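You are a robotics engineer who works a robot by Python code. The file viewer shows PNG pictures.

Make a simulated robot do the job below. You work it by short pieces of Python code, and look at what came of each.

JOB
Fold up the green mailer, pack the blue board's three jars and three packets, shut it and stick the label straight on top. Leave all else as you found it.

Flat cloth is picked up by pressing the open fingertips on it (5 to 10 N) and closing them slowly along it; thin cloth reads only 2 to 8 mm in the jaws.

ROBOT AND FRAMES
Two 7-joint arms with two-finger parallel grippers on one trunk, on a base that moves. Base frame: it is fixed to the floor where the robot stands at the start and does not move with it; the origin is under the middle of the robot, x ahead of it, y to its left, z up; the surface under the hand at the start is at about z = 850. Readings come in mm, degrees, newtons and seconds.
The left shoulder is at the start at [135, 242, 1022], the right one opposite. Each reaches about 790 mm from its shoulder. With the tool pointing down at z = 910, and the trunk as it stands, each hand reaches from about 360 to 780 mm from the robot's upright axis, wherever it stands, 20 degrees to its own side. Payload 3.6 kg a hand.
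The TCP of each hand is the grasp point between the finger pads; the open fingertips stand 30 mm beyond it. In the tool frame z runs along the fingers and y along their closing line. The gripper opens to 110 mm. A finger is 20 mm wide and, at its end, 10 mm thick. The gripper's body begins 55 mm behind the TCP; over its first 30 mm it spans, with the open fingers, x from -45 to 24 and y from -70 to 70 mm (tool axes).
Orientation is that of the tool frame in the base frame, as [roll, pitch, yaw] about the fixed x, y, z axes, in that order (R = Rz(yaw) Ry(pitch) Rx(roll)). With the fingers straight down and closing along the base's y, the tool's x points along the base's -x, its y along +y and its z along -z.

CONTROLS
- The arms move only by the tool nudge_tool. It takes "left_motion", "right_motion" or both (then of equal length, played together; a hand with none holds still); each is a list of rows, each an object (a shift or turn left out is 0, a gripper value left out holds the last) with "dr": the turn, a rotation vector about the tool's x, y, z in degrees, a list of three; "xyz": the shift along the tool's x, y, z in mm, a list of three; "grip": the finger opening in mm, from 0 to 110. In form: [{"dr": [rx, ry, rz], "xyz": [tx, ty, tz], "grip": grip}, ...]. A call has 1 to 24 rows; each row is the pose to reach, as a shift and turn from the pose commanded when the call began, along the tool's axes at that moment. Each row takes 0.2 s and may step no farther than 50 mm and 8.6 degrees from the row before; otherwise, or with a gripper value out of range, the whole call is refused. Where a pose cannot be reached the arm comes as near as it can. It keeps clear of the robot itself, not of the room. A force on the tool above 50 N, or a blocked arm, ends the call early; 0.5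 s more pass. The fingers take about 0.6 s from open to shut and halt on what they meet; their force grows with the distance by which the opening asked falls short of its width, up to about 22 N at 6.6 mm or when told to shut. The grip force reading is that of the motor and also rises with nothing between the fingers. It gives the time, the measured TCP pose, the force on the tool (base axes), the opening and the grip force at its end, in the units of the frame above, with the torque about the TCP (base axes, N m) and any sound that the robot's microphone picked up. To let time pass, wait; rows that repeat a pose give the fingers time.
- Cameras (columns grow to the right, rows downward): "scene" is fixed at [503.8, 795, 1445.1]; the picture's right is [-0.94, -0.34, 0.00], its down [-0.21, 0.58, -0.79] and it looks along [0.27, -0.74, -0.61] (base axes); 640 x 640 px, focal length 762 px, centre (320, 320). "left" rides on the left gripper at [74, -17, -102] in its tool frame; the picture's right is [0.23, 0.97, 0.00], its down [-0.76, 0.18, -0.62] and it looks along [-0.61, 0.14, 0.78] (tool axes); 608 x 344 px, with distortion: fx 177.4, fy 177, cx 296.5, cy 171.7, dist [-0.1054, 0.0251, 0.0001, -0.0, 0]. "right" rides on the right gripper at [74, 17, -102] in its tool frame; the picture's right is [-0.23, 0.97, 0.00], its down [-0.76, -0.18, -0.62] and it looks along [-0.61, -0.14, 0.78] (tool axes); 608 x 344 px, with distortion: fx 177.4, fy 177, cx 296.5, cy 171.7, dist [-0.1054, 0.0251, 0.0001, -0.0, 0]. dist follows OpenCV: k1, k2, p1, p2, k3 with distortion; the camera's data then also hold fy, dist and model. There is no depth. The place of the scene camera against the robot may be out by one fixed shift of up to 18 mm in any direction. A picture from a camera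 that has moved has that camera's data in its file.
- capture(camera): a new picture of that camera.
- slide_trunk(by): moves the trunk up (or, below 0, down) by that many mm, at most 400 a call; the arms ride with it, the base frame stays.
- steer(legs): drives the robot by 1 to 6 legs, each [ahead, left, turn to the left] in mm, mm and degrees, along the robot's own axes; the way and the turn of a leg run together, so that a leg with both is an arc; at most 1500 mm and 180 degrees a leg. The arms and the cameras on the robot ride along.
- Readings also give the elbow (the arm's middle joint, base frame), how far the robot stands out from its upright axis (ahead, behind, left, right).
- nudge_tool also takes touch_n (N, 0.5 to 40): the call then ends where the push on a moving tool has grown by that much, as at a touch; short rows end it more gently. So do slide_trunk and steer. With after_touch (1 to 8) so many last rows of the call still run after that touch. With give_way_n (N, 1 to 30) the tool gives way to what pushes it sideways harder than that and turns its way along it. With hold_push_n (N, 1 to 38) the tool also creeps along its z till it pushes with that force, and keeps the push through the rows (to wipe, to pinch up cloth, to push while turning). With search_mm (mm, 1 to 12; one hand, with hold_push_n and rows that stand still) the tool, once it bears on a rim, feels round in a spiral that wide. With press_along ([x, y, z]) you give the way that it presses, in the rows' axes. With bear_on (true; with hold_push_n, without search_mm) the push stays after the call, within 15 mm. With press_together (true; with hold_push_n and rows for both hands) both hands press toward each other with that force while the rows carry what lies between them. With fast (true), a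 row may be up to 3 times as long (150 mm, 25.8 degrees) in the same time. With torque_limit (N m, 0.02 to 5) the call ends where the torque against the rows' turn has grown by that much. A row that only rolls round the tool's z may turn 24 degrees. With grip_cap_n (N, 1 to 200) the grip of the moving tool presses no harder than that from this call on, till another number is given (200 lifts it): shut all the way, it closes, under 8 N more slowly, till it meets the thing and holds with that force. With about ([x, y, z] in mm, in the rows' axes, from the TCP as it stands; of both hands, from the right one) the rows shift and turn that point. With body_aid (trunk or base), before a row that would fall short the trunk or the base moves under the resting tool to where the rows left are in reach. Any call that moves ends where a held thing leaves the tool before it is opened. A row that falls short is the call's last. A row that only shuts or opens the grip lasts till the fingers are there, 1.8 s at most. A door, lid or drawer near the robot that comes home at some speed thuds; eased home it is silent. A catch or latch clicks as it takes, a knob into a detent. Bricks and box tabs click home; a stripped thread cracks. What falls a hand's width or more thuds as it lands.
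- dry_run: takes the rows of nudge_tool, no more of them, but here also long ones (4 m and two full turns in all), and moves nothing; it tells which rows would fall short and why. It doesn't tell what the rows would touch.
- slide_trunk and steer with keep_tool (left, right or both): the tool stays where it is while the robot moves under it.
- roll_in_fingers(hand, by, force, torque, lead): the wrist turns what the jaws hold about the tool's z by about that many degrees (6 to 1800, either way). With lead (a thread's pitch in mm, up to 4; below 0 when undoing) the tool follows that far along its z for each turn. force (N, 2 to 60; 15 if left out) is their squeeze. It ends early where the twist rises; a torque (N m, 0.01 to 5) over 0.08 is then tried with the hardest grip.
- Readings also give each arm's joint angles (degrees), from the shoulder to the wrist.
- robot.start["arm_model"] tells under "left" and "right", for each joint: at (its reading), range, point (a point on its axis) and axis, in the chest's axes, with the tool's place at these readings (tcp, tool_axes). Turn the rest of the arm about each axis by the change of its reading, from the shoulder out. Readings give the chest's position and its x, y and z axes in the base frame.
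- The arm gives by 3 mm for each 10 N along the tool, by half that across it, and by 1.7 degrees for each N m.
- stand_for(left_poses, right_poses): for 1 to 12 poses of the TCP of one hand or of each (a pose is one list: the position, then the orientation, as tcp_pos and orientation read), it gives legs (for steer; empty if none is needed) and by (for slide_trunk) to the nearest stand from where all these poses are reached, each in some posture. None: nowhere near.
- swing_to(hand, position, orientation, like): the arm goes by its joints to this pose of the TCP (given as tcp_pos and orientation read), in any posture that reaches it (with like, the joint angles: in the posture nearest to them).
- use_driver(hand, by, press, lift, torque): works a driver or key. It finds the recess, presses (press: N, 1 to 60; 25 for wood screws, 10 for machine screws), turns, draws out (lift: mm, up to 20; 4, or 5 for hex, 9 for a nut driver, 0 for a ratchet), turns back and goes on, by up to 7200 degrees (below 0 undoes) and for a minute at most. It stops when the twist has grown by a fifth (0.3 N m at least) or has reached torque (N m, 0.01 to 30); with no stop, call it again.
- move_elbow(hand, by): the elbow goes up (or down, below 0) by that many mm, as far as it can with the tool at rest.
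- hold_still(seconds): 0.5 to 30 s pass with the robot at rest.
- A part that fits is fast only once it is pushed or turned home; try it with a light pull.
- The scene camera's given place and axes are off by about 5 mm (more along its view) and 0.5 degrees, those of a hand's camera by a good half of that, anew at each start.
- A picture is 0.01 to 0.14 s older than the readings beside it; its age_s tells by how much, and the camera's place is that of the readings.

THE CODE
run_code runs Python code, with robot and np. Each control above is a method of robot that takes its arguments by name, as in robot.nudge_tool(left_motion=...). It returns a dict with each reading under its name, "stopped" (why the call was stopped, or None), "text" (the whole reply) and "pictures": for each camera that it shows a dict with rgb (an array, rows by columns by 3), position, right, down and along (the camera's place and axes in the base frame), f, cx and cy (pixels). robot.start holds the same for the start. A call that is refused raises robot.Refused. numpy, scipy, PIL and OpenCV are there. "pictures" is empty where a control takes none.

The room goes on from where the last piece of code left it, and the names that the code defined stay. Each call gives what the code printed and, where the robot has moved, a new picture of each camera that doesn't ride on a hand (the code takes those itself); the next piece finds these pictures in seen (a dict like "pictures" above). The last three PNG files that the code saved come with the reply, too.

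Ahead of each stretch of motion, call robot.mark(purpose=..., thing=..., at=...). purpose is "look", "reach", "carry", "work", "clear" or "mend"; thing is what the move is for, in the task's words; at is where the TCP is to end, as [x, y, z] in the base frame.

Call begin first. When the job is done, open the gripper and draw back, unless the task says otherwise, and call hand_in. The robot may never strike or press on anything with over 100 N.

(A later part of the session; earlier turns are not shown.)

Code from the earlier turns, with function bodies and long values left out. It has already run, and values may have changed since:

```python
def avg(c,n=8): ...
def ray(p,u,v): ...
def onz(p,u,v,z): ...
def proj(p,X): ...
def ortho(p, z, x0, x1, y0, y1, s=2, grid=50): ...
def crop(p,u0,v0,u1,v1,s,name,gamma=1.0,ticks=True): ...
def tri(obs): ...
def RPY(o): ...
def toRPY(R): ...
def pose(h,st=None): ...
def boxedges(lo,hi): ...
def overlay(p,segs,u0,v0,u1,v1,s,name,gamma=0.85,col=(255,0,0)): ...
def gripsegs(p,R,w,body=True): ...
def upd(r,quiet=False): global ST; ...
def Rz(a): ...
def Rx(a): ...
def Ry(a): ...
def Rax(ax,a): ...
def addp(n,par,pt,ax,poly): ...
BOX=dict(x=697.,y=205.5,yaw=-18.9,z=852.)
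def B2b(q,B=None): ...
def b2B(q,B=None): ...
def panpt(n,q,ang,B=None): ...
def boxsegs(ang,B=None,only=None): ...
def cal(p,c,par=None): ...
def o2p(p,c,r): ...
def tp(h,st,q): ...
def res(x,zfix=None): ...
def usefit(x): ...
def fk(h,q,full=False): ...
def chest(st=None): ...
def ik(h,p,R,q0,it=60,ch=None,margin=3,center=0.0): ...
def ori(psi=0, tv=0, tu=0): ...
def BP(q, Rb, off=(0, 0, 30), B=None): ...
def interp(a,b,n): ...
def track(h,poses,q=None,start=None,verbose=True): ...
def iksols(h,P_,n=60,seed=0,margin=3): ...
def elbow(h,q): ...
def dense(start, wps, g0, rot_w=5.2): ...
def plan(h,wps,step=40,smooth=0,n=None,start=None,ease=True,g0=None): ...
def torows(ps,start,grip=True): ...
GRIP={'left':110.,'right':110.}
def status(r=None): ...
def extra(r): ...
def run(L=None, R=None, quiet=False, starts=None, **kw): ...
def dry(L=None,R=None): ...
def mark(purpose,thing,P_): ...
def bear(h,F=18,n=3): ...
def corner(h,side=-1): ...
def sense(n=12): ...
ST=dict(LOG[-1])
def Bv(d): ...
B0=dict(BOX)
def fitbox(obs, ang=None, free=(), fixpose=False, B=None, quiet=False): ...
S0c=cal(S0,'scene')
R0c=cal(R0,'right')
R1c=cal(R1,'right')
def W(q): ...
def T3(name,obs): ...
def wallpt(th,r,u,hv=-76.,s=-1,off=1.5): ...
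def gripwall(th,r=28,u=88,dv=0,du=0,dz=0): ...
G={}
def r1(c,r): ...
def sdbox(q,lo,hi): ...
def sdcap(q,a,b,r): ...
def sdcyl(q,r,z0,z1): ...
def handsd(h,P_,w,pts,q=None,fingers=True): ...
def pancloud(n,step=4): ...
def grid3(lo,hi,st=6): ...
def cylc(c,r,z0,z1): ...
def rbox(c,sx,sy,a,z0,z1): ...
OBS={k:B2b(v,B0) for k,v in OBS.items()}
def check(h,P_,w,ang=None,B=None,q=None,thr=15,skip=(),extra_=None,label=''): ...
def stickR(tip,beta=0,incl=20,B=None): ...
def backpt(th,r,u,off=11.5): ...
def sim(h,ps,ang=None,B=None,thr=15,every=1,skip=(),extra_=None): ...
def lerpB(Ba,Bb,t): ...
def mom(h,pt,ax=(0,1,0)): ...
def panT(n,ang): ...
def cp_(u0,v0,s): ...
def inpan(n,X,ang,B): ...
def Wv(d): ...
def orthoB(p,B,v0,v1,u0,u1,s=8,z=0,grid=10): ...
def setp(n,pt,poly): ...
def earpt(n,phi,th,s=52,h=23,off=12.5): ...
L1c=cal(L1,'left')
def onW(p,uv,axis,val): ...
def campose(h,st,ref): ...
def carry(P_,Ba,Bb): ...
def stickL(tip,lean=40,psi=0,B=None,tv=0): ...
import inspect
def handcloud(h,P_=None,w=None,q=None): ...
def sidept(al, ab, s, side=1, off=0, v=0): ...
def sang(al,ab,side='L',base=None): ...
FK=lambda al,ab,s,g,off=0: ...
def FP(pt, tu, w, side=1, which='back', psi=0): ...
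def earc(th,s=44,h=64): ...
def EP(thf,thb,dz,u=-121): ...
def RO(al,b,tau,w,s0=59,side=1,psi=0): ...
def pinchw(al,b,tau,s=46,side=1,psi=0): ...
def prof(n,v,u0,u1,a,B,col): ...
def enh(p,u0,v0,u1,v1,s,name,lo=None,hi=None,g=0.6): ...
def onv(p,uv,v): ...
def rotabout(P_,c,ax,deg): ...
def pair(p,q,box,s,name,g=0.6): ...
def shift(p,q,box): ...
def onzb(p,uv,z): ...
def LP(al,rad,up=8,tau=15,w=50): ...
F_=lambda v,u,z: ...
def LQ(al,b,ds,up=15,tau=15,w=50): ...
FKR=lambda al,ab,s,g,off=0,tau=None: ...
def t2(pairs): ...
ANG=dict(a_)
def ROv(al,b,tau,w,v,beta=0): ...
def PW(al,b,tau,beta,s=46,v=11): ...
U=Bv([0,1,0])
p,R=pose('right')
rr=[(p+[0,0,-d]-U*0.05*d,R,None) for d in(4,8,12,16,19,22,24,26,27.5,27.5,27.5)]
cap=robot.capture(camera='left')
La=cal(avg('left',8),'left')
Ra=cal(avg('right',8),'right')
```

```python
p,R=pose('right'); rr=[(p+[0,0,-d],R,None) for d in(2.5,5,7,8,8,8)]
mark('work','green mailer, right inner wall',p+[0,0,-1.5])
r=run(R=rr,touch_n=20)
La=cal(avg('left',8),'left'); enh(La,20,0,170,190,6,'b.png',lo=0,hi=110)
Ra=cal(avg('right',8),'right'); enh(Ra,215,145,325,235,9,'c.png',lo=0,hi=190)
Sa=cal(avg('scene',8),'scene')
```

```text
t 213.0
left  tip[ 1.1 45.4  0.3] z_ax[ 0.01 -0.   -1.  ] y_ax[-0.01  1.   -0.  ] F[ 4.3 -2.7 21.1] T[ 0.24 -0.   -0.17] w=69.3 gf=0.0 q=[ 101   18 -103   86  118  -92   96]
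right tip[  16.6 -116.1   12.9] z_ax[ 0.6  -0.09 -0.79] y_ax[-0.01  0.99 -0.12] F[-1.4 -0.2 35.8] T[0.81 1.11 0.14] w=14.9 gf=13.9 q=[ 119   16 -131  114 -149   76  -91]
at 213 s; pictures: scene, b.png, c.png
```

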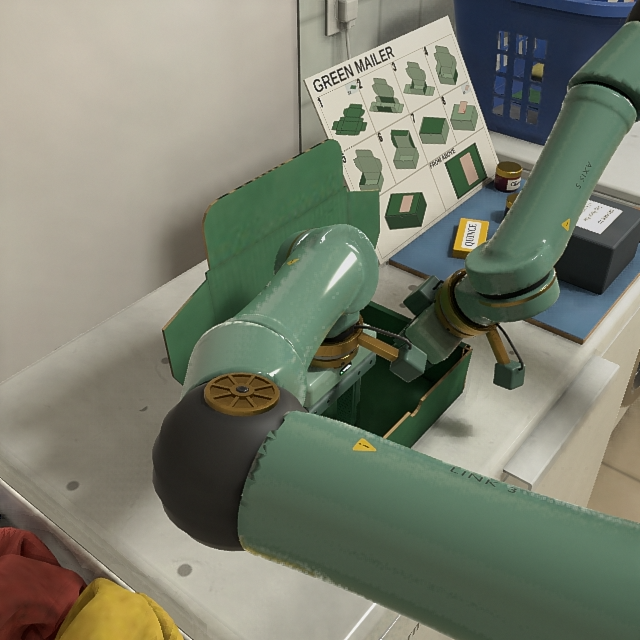

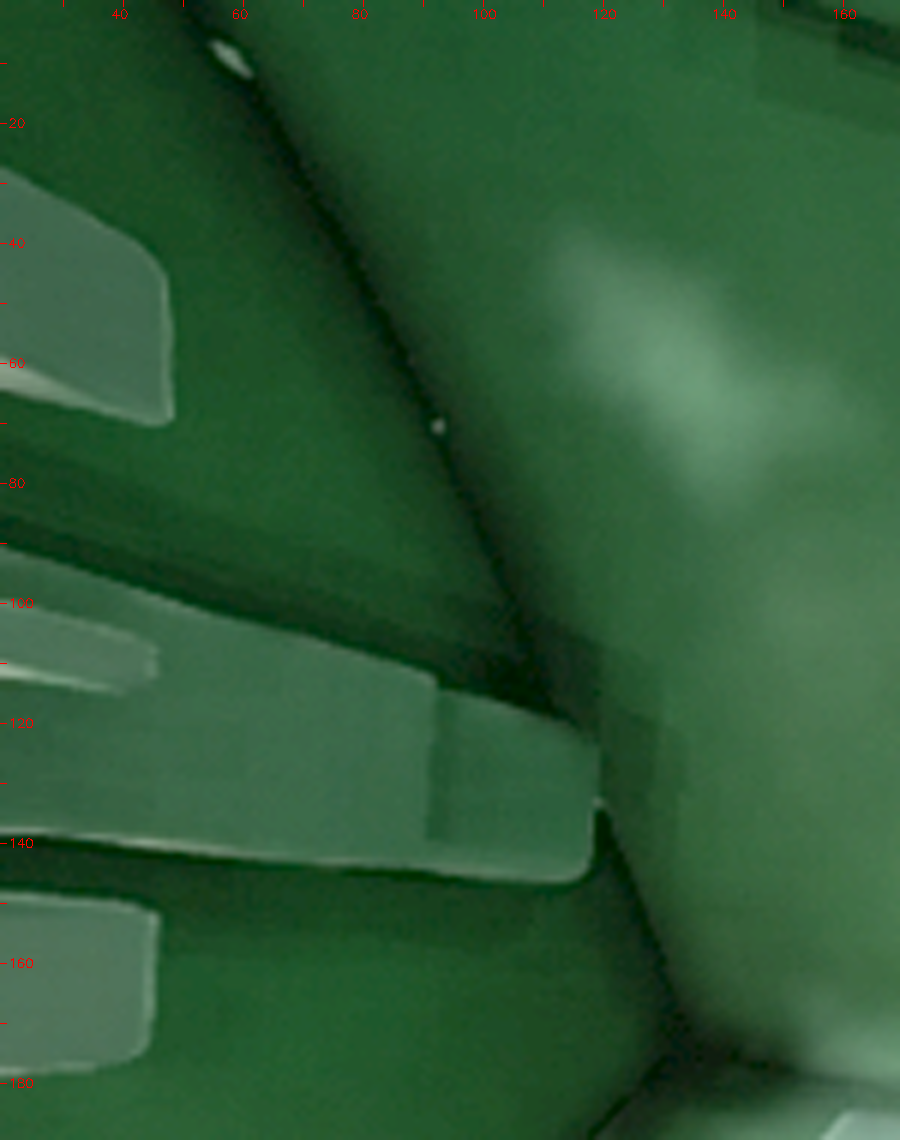

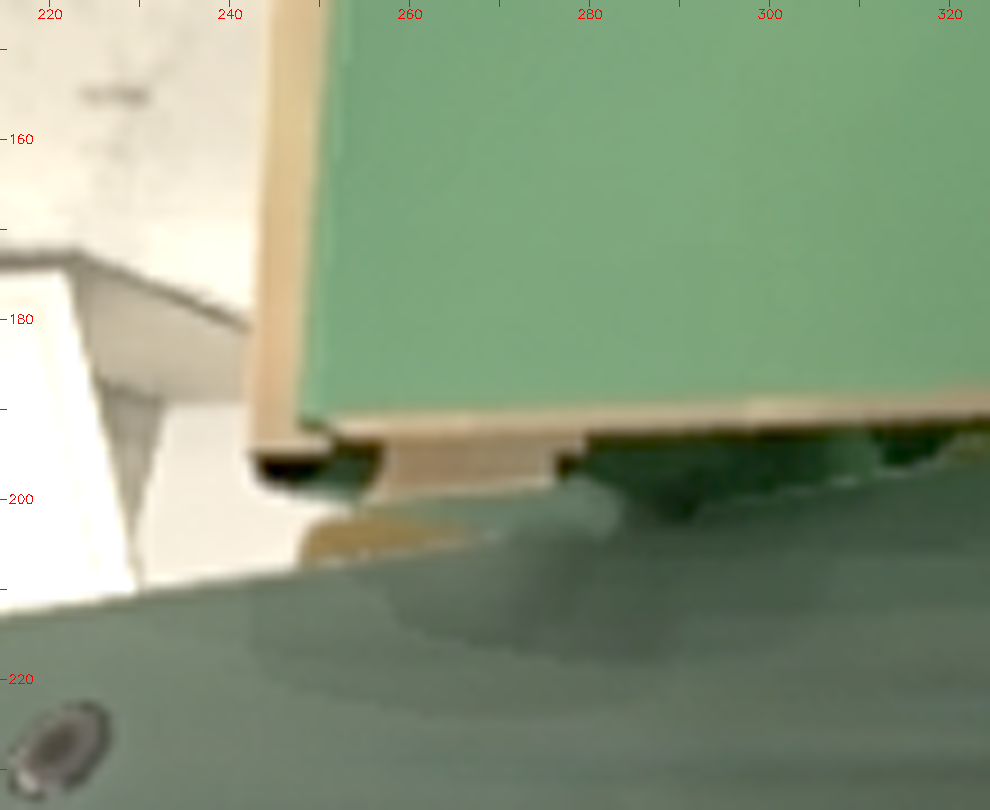

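```python
print({k:np.round(v,1).tolist() for k,v in G.items()} if isinstance(G,dict) else G)
crop(S0c,430,130,640,340,5,'a.png',0.8); crop(R1c,0,0,608,344,2,'b.png',0.8); crop(R0c,0,0,608,344,2,'c.png',0.8)
```

```text
{'lab_nl': [441.5, -115.8, 937.3], 'lab_nr': [416.8, -190.1, 936.3], 'lab_fr': [525.5, -225.5, 937.2], 'lab_fl': [549.7, -148.7, 938.6], 'mint_fr': [528.2, -92.6, 880.0], 'mint_nr': [483.2, -89.9, 879.4], 'mint_nl': [487.5, -31.1, 878.3], 'mint_fl': [532.1, -34.4, 876.9], 'q_fl': [627.0, -113.3, 875.4], 'q_nl': [585.3, -117.7, 873.7], 'q_nr': [600.6, -286.6, 829.3], 'q_fr': [634.9, -204.0, 875.7], 'cherry': [587.8, -346.4, 899.7], 'honey': [512.4, -309.1, 899.6], 'sloe': [556.8, -239.1, 902.5], 'disp_nl': [424.1, -89.1, 935.0], 'disp_fl': [523.2, -100.1, 948.3]}
at 213 s; pictures: a.png, b.png, c.png
```

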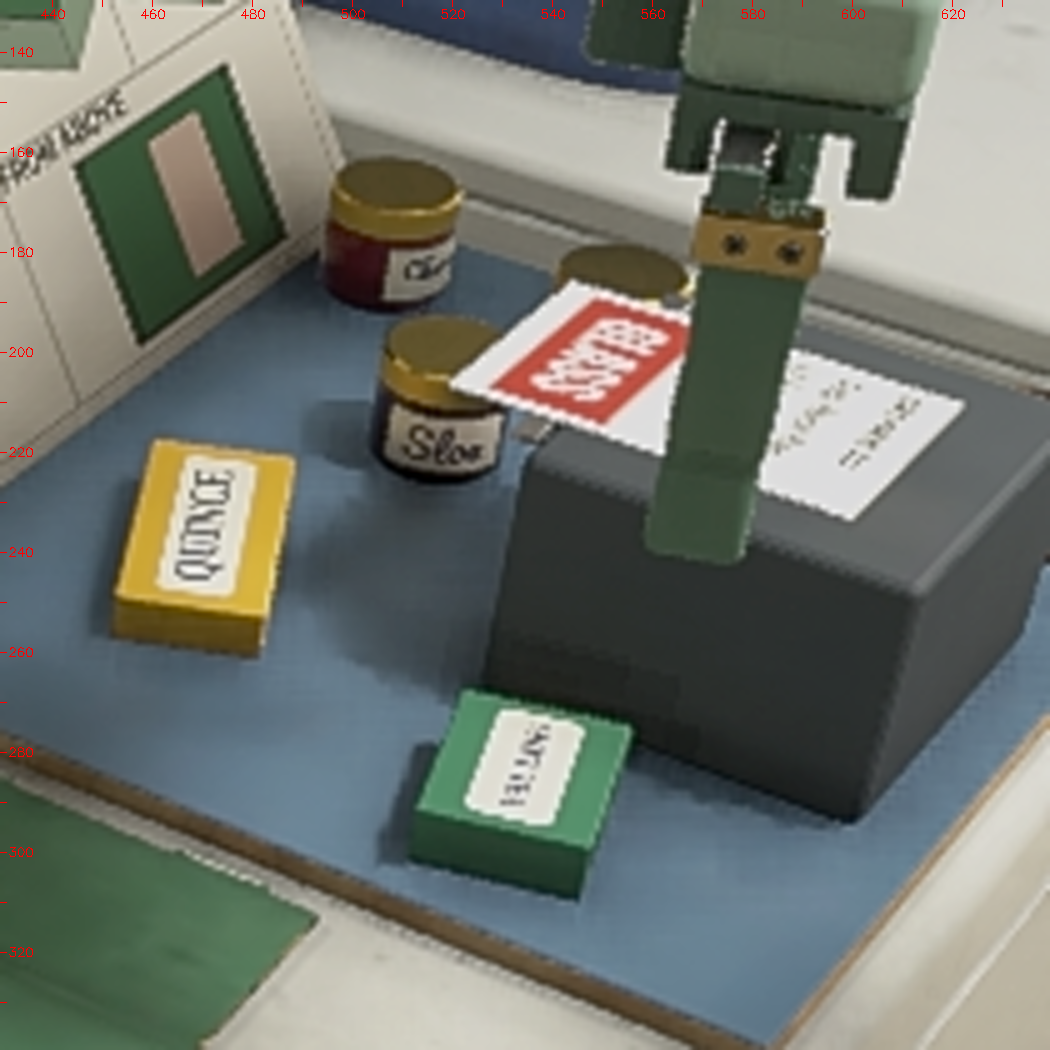

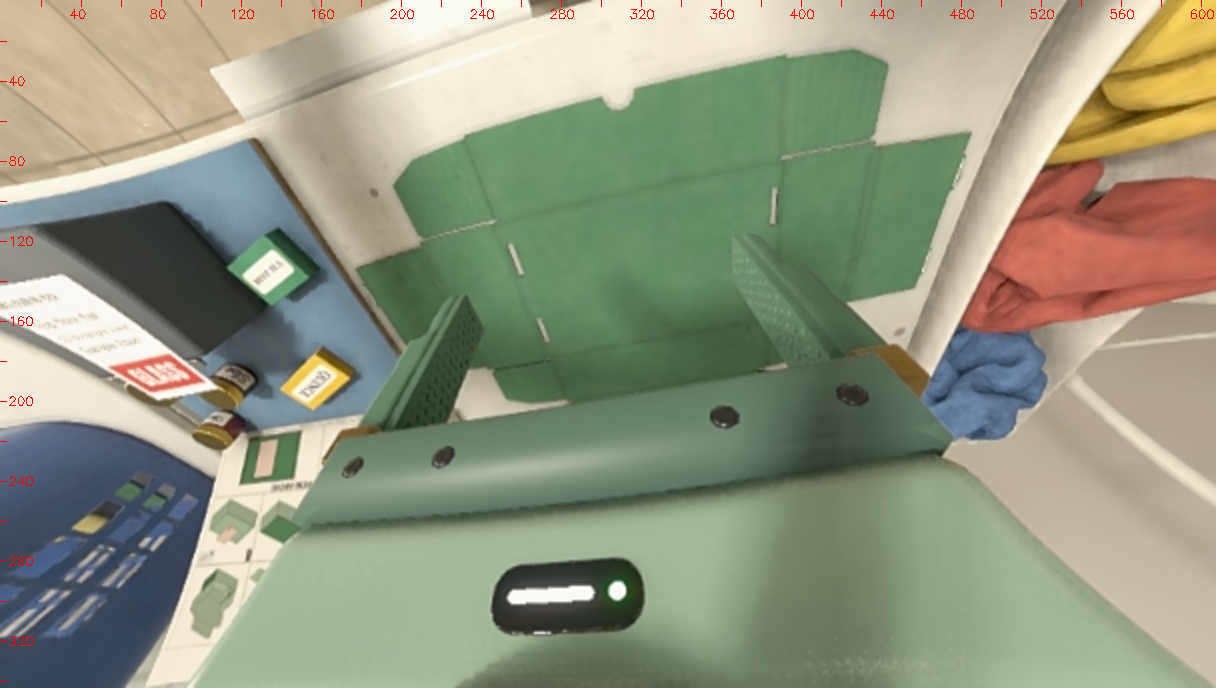

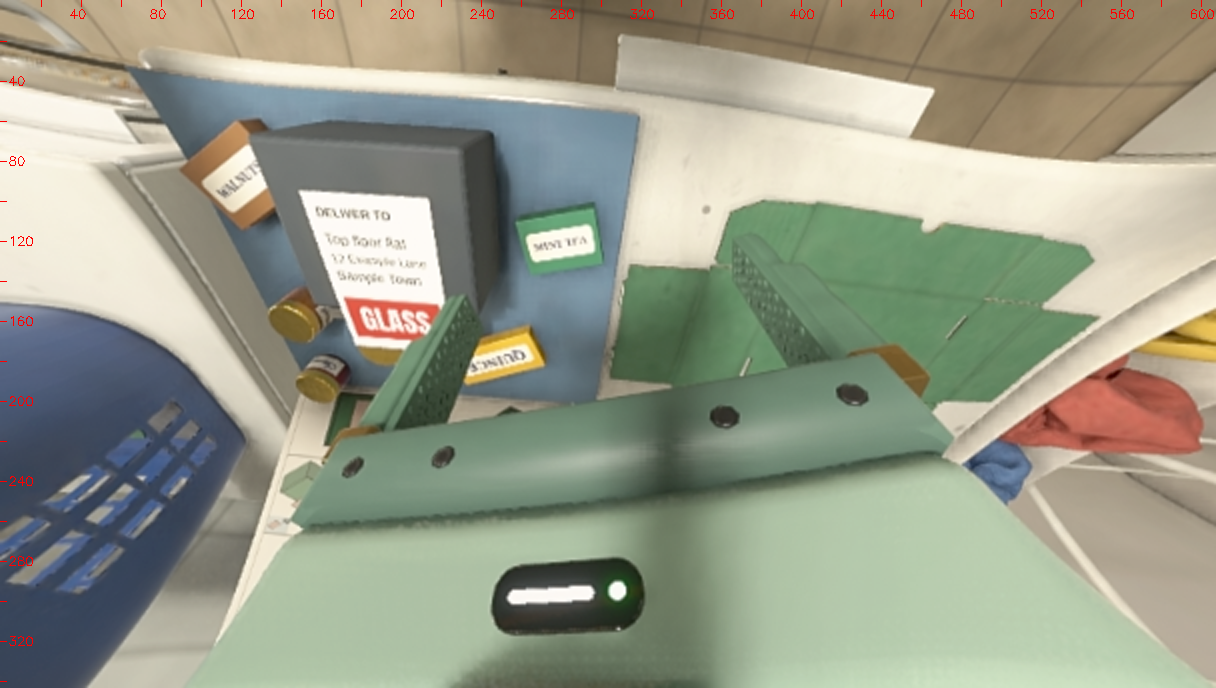

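```python
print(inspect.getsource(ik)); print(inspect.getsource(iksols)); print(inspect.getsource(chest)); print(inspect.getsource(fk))
am=robot.start['arm_model']; print(type(am['right']), am['right'] if not isinstance(am['right'],dict) else {k:(v if k!='joints' else [(j['range']) for j in v]) for k,v in am['right'].items()})
cp,cR=chest(); J=cp+fk('right',np.array(ST['right_joint angles']),True)[2]@cR.T; print(W(J)); print(W(pose('right')[0]))
print(W([BOX['x'],BOX['y'],BOX['z']]),BOX['yaw']-B0['yaw'])
```

```text
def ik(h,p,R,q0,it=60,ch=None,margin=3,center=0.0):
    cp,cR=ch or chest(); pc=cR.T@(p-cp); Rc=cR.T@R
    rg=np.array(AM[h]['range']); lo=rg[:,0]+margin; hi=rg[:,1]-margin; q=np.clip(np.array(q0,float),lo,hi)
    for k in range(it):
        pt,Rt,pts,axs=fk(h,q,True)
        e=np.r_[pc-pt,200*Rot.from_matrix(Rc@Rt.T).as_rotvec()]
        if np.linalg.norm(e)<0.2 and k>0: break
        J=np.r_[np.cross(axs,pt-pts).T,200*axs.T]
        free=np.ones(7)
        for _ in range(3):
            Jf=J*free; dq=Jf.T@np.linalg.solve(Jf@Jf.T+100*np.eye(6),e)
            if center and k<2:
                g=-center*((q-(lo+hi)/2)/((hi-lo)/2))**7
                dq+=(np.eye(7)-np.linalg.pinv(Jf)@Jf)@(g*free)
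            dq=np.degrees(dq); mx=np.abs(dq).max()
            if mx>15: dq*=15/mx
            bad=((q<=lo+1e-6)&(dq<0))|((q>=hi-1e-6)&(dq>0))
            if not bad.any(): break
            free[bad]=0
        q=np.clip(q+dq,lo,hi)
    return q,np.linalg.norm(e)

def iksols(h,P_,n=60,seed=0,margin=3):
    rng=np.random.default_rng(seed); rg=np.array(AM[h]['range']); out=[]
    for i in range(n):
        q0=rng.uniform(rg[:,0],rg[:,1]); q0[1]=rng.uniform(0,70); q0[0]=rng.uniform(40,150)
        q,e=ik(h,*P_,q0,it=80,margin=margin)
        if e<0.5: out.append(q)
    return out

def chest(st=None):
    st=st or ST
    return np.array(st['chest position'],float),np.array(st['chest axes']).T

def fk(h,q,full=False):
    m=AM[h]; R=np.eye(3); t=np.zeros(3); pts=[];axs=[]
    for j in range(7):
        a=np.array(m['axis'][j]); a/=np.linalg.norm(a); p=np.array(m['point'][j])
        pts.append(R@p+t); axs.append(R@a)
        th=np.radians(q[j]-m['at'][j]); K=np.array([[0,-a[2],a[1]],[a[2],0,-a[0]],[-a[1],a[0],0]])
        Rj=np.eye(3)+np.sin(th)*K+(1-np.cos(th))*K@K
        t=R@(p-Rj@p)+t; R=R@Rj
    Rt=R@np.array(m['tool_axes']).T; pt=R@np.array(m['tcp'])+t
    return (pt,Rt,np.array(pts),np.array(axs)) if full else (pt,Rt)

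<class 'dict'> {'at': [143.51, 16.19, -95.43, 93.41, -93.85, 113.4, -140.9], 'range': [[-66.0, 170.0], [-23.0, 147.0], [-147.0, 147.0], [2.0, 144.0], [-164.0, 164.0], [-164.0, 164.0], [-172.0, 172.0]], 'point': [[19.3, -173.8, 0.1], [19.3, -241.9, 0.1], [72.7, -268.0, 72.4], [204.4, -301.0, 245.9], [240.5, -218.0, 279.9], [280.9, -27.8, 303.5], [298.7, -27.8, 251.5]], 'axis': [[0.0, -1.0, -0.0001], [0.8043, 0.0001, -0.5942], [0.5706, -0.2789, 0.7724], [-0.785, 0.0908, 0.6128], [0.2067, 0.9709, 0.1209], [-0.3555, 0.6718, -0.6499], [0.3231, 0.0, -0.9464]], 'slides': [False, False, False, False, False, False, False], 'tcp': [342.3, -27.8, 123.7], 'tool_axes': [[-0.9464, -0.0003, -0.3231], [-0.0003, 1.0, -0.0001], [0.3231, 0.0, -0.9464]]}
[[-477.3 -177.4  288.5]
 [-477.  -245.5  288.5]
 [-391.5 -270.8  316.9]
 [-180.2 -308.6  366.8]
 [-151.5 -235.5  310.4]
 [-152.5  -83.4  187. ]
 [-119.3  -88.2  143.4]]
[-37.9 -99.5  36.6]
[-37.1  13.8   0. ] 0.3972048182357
at 213 s; pictures: none, as the robot has not moved
```

```python
crop(L1c,0,0,608,344,2,'a.png',0.8)
p0=robot.start['pictures']['left']; crop(p0,0,0,608,344,2,'b.png',0.8); print(W(p0['position']),W(L1c['position']))
ANG.update(outR=90,stripR=90,inR=90,fearR=90,bearR=90,front=85,back=84.5)
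def WP(side,ang,s=88,h=12,pit=25,camup=False,B=None):
    # fork on a wing: tips at (s from lid hinge, h from wing crease), fingers pitched by pit toward the lid hinge
    n='wingL' if side>0 else 'wingR'; R_,t_=panT(n,ang); t=np.radians(pit)
    z=-(np.cos(t)*np.array([0,side,0])+np.sin(t)*np.array([1,0,0])); up=np.array([np.cos(t),-side*np.sin(t),0])
    x=up if camup else -up; Rt=R_@np.c_[x,np.cross(z,x),z]
    return BP(R_@np.array([143.6+s,side*(105.3+h),-1.2])+t_,Rt,B=B)
def trk(h,ps,q=None,label=''):
    q=np.array(ST[h+'_joint angles']) if q is None else q; cur=ps[0]; print(label)
    for w in ps[1:]:
        em=0
        for x_ in interp(cur[:2],w[:2],14): q,e=ik(h,*x_,q,center=0.1); em=max(em,e)
        cur=w; cp,cR=chest(); J=cp+fk(h,q,True)[2]@cR.T
        print('  e',round(em),np.round(q).astype(int),'wrist',W(J[5]).round(),'elbow',W(J[3]).round())
    return q
parkL=BP([88,205,222],ori(0,0,90))
for cu in(False,):
    trk('left',[pose('left'),BP([0,45,110],ori(0,0,0)),BP([30,150,170],ori(0,0,45)),parkL,BP([88,90,222],ori(0,0,90)),BP([60,90,200],Ry(-100)@ori(0,0,90)),WP(1,ANG,camup=cu),WP(1,dict(ANG,wingL=45),camup=cu),WP(1,dict(ANG,wingL=93),camup=cu),WP(1,dict(ANG,wingL=93,back=90,lid=35),pit=35,camup=cu)],label='left')
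for cu in(False,True):
    trk('right',[pose('right'),BP([0,-112,110],ori(0,0,0)),BP([30,-62,110],ori(0,-20,0)),WP(-1,ANG,h=80,camup=cu),WP(-1,ANG,camup=cu),WP(-1,dict(ANG,wingR=45),camup=cu),WP(-1,dict(ANG,wingR=93),camup=cu),WP(-1,dict(ANG,wingR=93,back=90,lid=35),pit=35,camup=cu)],label='right camup=%s'%cu)
```

```text
[-419.    -9.3  257.1] [-266.7  331.2  255.9]
left
  e 0 [ 111   19  -98   86  133 -105  100] wrist [-38.  59. 330.] elbow [-179.  311.  342.]
  e 0 [ 90  49 -67  86 146 -92  63] wrist [ -9. 320. 326.] elbow [-256.  456.  258.]
  e 0 [  68   27  -11   50  161 -123   60] wrist [ 48. 439. 222.] elbow [-228.  377.  162.]
  e 0 [  62   12   -3   64  139 -113   63] wrist [ 49. 324. 222.] elbow [-222.  303.  122.]
  e 0 [  56    0   16   74  135 -133  -22] wrist [ 21. 324. 200.] elbow [-237.  249.   90.]
  e 0 [  67   16  -10   61  133 -128  -15] wrist [ 58. 331. 248.] elbow [-213.  322.  146.]
  e 0 [ 45  18  -9 110  83 -98  18] wrist [-90. 268. 263.] elbow [-286.  331.   59.]
  e 0 [  45    1  -28  119   27 -120   66] wrist [-150.  107.  269.] elbow [-283.  232.   44.]
  e 0 [ 30  23 -51 129 -21 -85  86] wrist [-244.  107.  134.] elbow [-366.  342.   15.]
right camup=False
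  e 0 [ 122   22 -112   90  -97   92 -146] wrist [-36. -98. 330.] elbow [-193. -335.  386.]
  e 0 [ 121   17 -111   97 -115   82 -124] wrist [-82. -48. 317.] elbow [-186. -309.  387.]
  e 91 [ 114   35 -131   57 -147  -87  -73] wrist [  63. -370.  248.] elbow [-212. -406.  334.]
  e 0 [ 116   30 -131   62 -148  -76  -76] wrist [  62. -302.  248.] elbow [-200. -381.  343.]
  e 0 [ 127   45 -129  110 -143   11 -112] wrist [ -87. -241.  263.] elbow [-254. -447.  377.]
  e 10 [ 140    9 -138  116 -155   72  -70] wrist [-149.  -81.  269.] elbow [-223. -275.  470.]
  e 60 [ 143  -20 -144  125 -161  104  -46] wrist [-247.  -30.  192.] elbow [-251. -122.  466.]
right camup=True
  e 0 [ 122   22 -112   90  -97   92 -146] wrist [-36. -98. 330.] elbow [-193. -335.  386.]
  e 0 [ 121   17 -111   97 -115   82 -124] wrist [-82. -48. 317.] elbow [-186. -309.  387.]
  e 0 [  92   40  -82   57  -60   92 -107] wrist [  63. -370.  248.] elbow [-221. -424.  256.]
  e 0 [ 91  36 -80  62 -59  82 -97] wrist [  62. -302.  248.] elbow [-209. -403.  250.]
  e 0 [ 104   52  -99  110 -122   29   25] wrist [ -87. -241.  263.] elbow [-260. -471.  295.]
  e 10 [ 140   10 -138  116 -155   72  109] wrist [-149.  -81.  269.] elbow [-222. -277.  468.]
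  e 60 [ 143  -20 -144  125 -161  104  134] wrist [-247.  -30.  192.] elbow [-251. -122.  466.]
at 213 s; pictures: a.png, b.png
```

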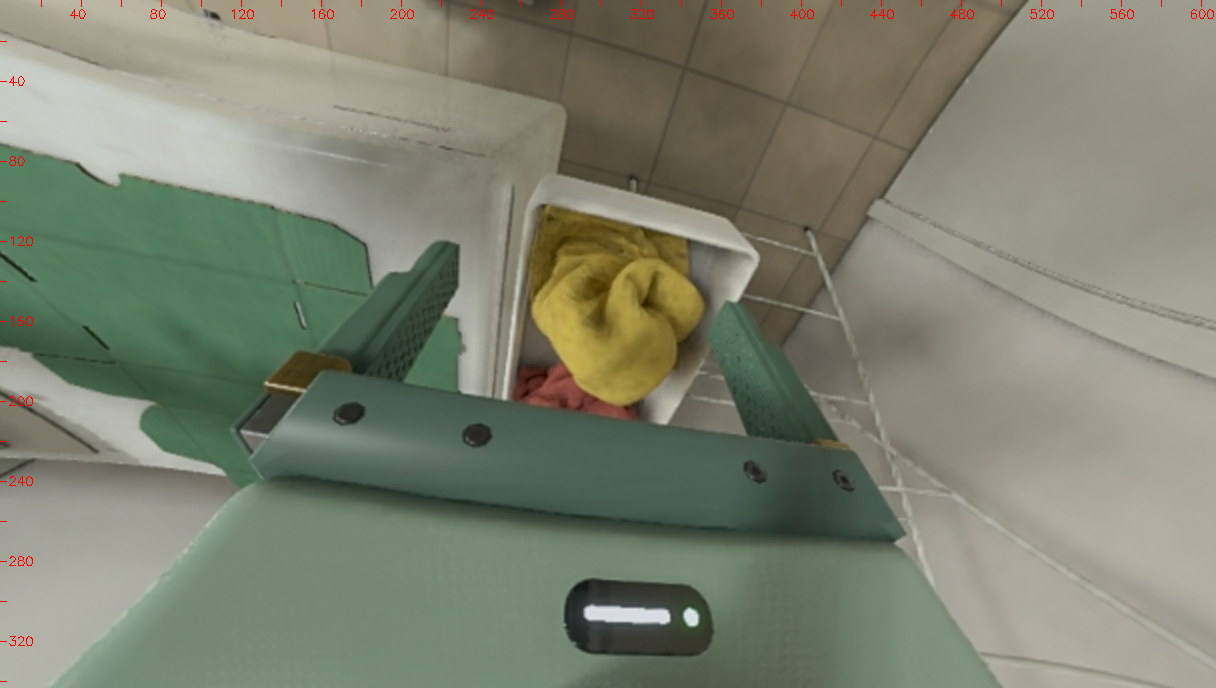

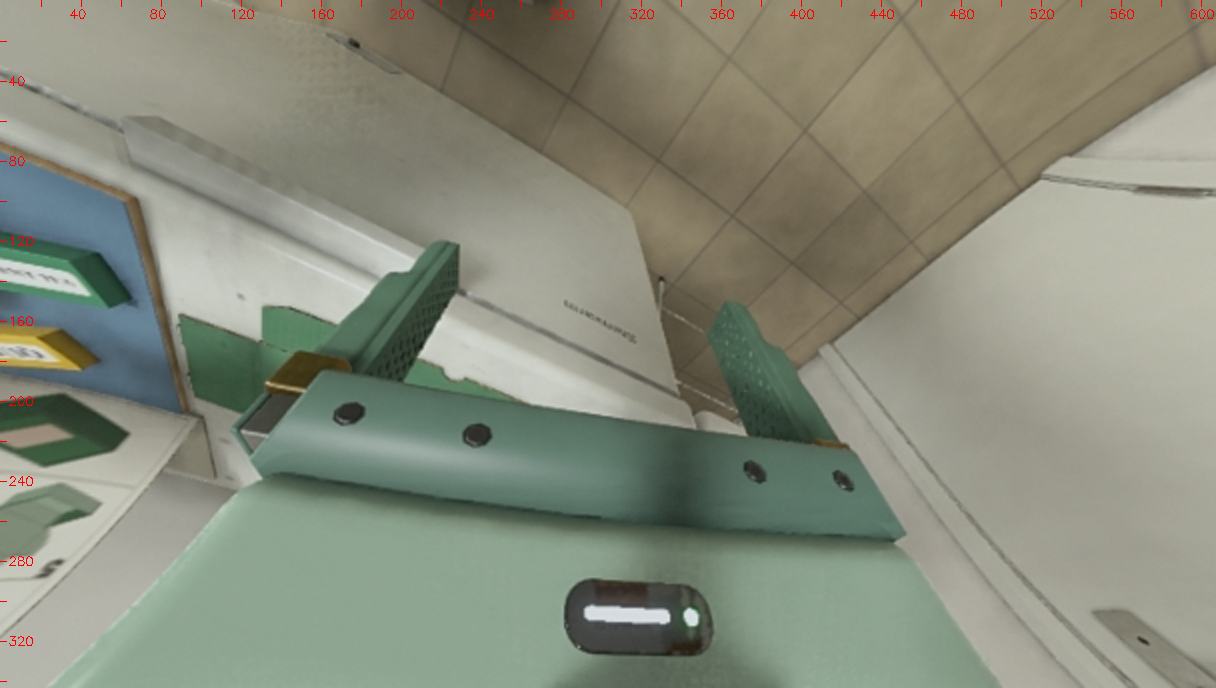

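```python
def WPz(q,Rw,off=(0,0,30)): return BP(q,Rw,off,B=B0)
qc=np.array([36,-377.]); 
p,R=pose('right')
wr=[(*BP([14,-114,50],ori(0,-28,4)),32),(*BP([6,-114,104],ori(-10,-14,0)),36),(*WPz([-10,-200,135],ori(-35,-6,0)),50),(*WPz([28,-360,125],ori(-64,0,0)),62),(*WPz([36,-377,84],ori(-66.6,0,0)),62)]
rr=[(p,R,26),(p+[0,0,10],R,32)]+plan('right',wr,n=14,smooth=14,start=(p+[0,0,10],R),g0=32)
pl,Rl=pose('left')
wl=[(*BP([0,45,104],ori(0,0,0)),68),(*BP([15,120,150],ori(0,0,18)),66),(*BP([40,200,180],ori(0,0,42)),66)]
rl=[(pl,Rl,None),(pl+[0,0,6],Rl,None)]+[(w[0],w[1],None) for w in plan('left',wl,n=14,smooth=14,start=(pl+[0,0,6],Rl))]
low=lambda rows,d:[(w[0]-[0,0,d],w[1],w[2]) for w in rows]
sim('right',low(rr,12)[2:],ANG,thr=12); sim('left',low(rl,8)[2:],ANG,thr=12)
for i in range(0,9): check('right',rr[i],32,None,thr=25,extra_={'L':handcloud('left',rl[i],69)},skip=list(OBS),label='LR')
r=dry(L=rl,R=rr)
```

```text
r0 e=0 bearR/fing:11 inR/fing:11 stripR/fing:11
r1 e=0 
r2 e=0 stripR/fing:11
r3 e=0 
r4 e=0 
r5 e=0 
r6 e=0 
r7 e=0 
r8 e=0 
r9 e=0 
r10 e=0 
r11 e=0 
r12 e=0 
r13 e=0 
l0 e=0 
l1 e=0 
l2 e=0 
l3 e=0 
l4 e=0 
l5 e=0 
l6 e=0 
l7 e=0 
l8 e=0 
l9 e=0 
l10 e=0 
l11 e=0 
l12 e=0 
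l13 e=0 
LR L/body:15
LR L/body:15
LR L/body:15
LR L/body:15
LR L/body:19
LR L/body:24
LR 
LR 
LR 
DRY: every row is in reach
at 213 s; pictures: scene
```

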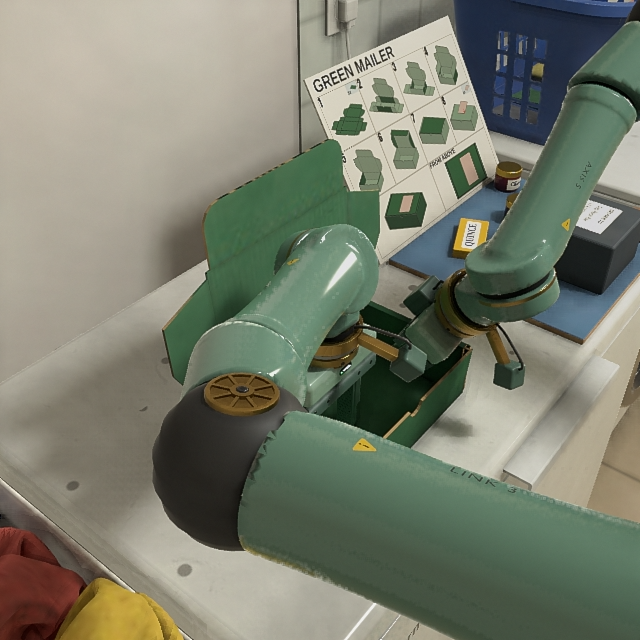

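```python
mark('reach','quince packet',rr[-1])
r=run(L=rl,R=rr,grip_cap_n=200)
Sa=cal(avg('scene',10),'scene'); Rq=cal(avg('right',10),'right'); La=cal(avg('left',6),'left')
crop(Rq,0,0,608,344,2,'a.png',0.8)
overlay(Sa,boxsegs(ANG,only=['front','back','lid','tuck','wingL','wingR','outL','outR','inR']),150,120,500,540,3,'c.png',0.7)
crop(La,0,0,608,344,2,'b.png',0.7)
print(W(pose('right')[0]+30*pose('right')[1][:,2]))
```

```text
>> None ["right hand out of reach, approached as far as the arm can: row 1 (row 1: the arm can't take that pose from this posture; short by 0.0 mm and 3.0 degrees)"]
t 214.8
left  tip[ 1.2 45.5  0.3] z_ax[ 0.01 -0.   -1.  ] y_ax[-0.01  1.   -0.  ] F[ 0.4 -1.8 24.2] T[ 0.17  0.11 -0.05] w=69.3 gf=0.1 q=[ 101   18 -103   86  118  -92   96]
right tip[  16.5 -114.7   14.1] z_ax[ 0.59 -0.08 -0.8 ] y_ax[-0.01  0.99 -0.1 ] F[ 0.9 -1.3  2.7] T[0.06 0.1  0.09] w=25.7 gf=0.1 q=[ 119   17 -130  114 -148   75  -92]
[ -19.8 -100.7   14.1]
at 215 s; pictures: scene, a.png, c.png, b.png
```

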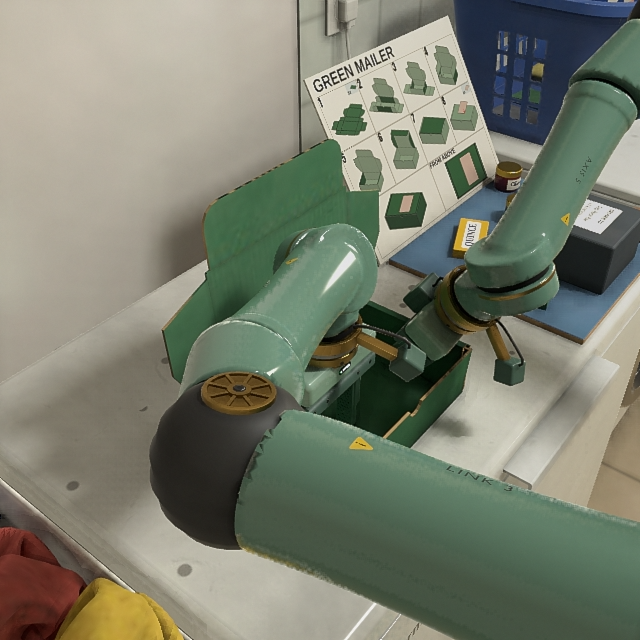

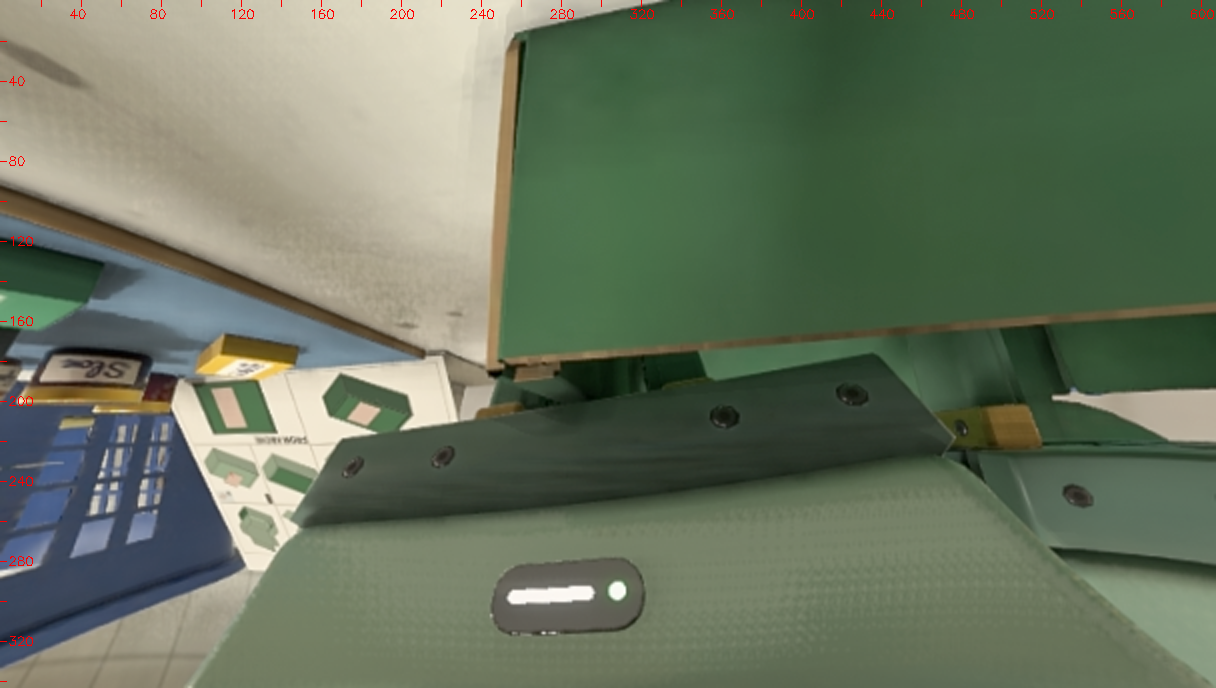

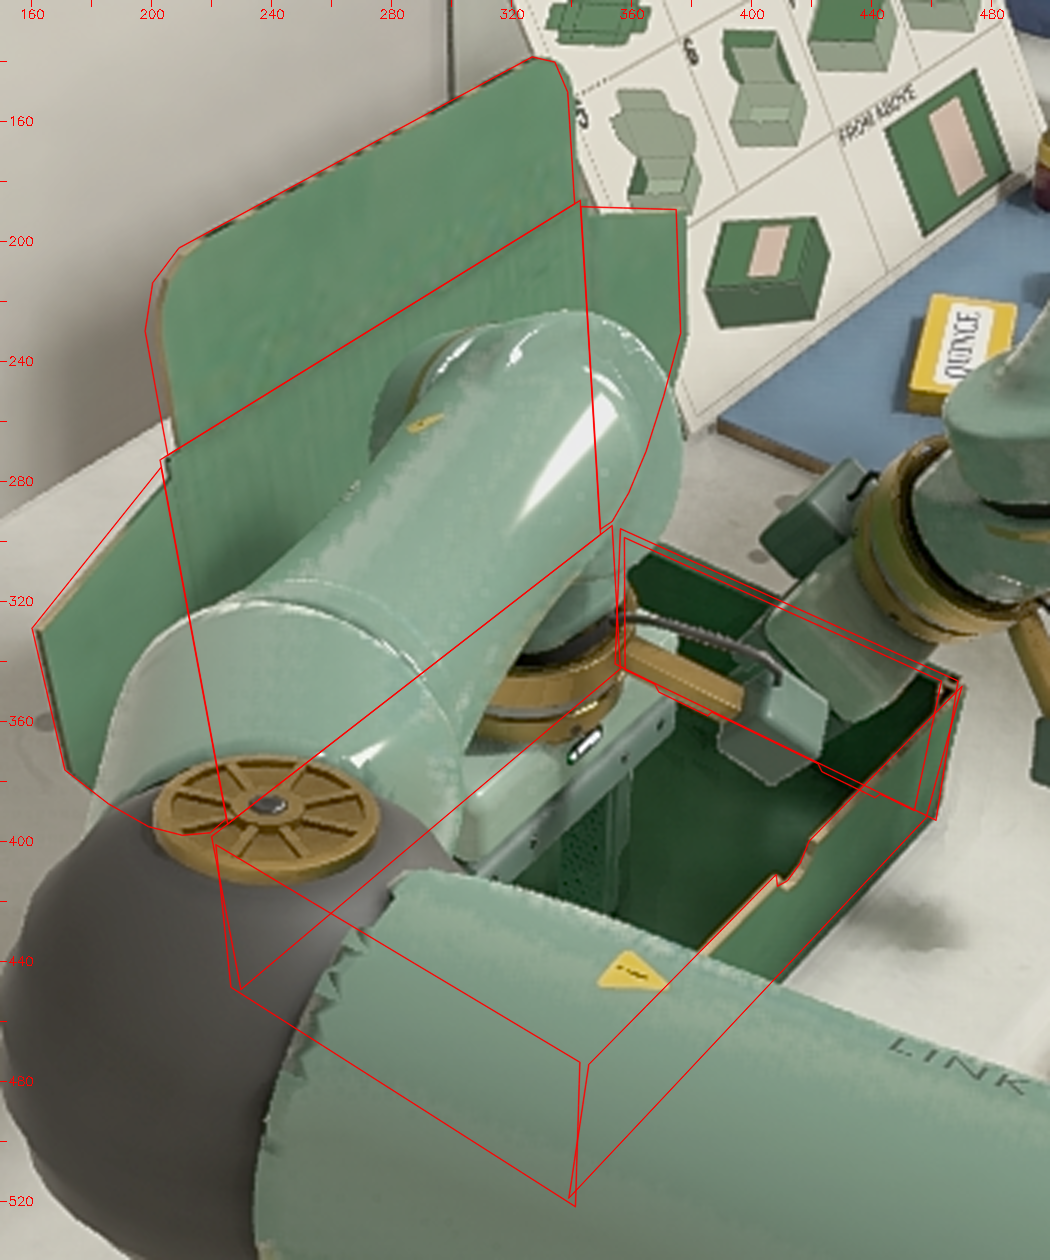

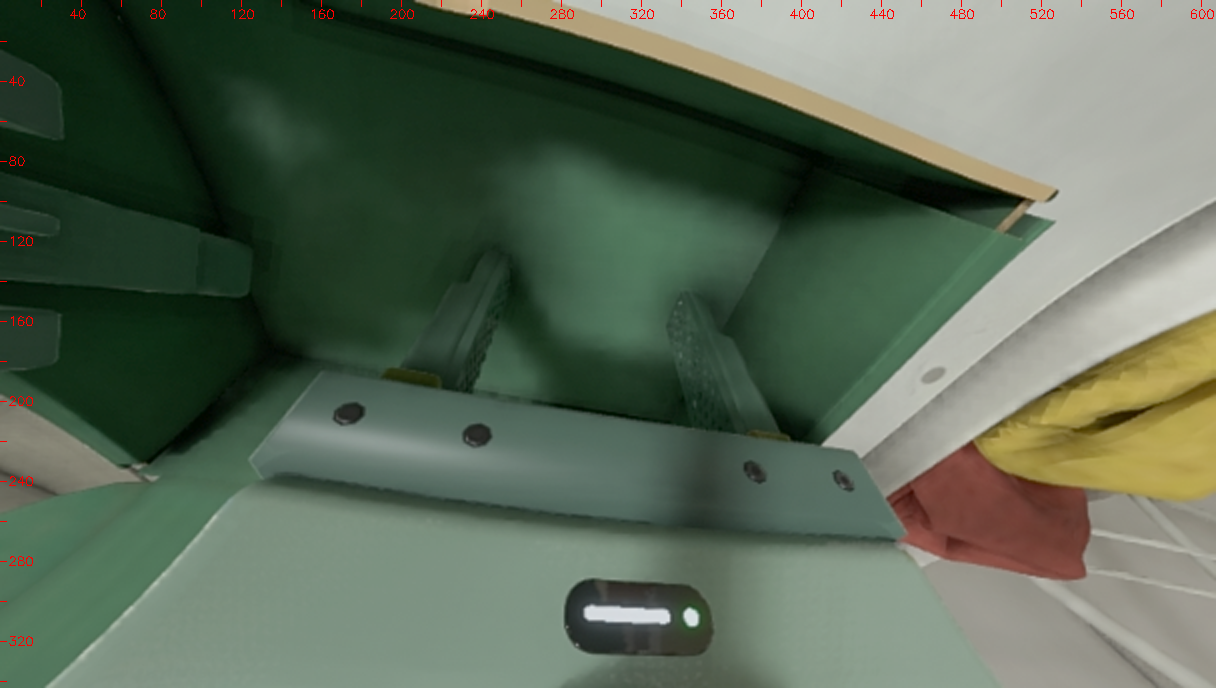

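```python
GRIP['right']=26
_run0=run
def run(L=None,R=None,**kw):
    g=dict(GRIP); r=_run0(L=L,R=R,**kw)
    if 'out of reach' in r['text'] and not r['stopped']: r['stopped']='out of reach'
    if r['stopped']:
        for h in GRIP: GRIP[h]=-1 if abs(g[h]-GRIP[h])>0.05 else GRIP[h]
    return r
p,R=pose('right')
wr=[(*BP([14,-114,45],ori(0,-28,4)),32),(*BP([6,-114,98],ori(-10,-14,0)),36),(*WPz([-10,-200,125],ori(-35,-6,0)),50),(*WPz([28,-360,112],ori(-64,0,0)),62),(*WPz([36,-377,72],ori(-66.6,0,0)),62)]
rr=plan('right',wr,n=15,smooth=14,g0=26); rr[0]=(*rr[0][:2],32); rr=[(w[0],w[1],32 if w[2]<35 else w[2]) for w in rr]
pl,Rl=pose('left')
rl=[(pl+[0,0,7],Rl,None)]+[(w[0],w[1],None) for w in plan('left',wl,n=14,smooth=14,start=(pl+[0,0,7],Rl))]
sim('right',rr,ANG,thr=9)
r=dry(L=rl,R=rr)
mark('reach','quince packet',rr[-1])
r=run(L=rl,R=rr)
Sa=cal(avg('scene',10),'scene'); Rq=cal(avg('right',10),'right'); La=cal(avg('left',6),'left')
crop(Rq,0,0,608,344,2,'a.png',0.8)
overlay(Sa,boxsegs(ANG,only=['front','back','lid','tuck','wingL','wingR','outL','outR','inR']),150,120,500,540,3,'c.png',0.7)
crop(La,0,0,608,344,2,'b.png',0.7)
print(W(pose('right')[0]+30*pose('right')[1][:,2]))
```

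```text
r0 e=0 
r1 e=0 
r2 e=0 
r3 e=0 
r4 e=0 
r5 e=0 
r6 e=0 
r7 e=0 
r8 e=0 
r9 e=0 
r10 e=0 
r11 e=0 
r12 e=0 
r13 e=0 
r14 e=0 
DRY: every row is in reach
t 218.3
left  tip[ 41.2 201.7 169.8] z_ax[-0.   -0.67 -0.75] y_ax[-0.01  0.75 -0.67] F[-1.1  0.1  0. ] T[-0.    0.01 -0.06] w=70.0 gf=0.1 q=[ 99  52 -79  81 153 -95  57]
right tip[  72.4 -395.    55.5] z_ax[ 0.   -0.01 -1.  ] y_ax[ 0.92  0.39 -0.  ] F[ 0.6 -0.   0.3] T[ 0.01  0.   -0.02] w=61.8 gf=0.0 q=[ 118   44 -124   69  -96   89 -121]
[  38.  -380.7   55.5]
at 218 s; pictures: scene, a.png, c.png, b.png
```

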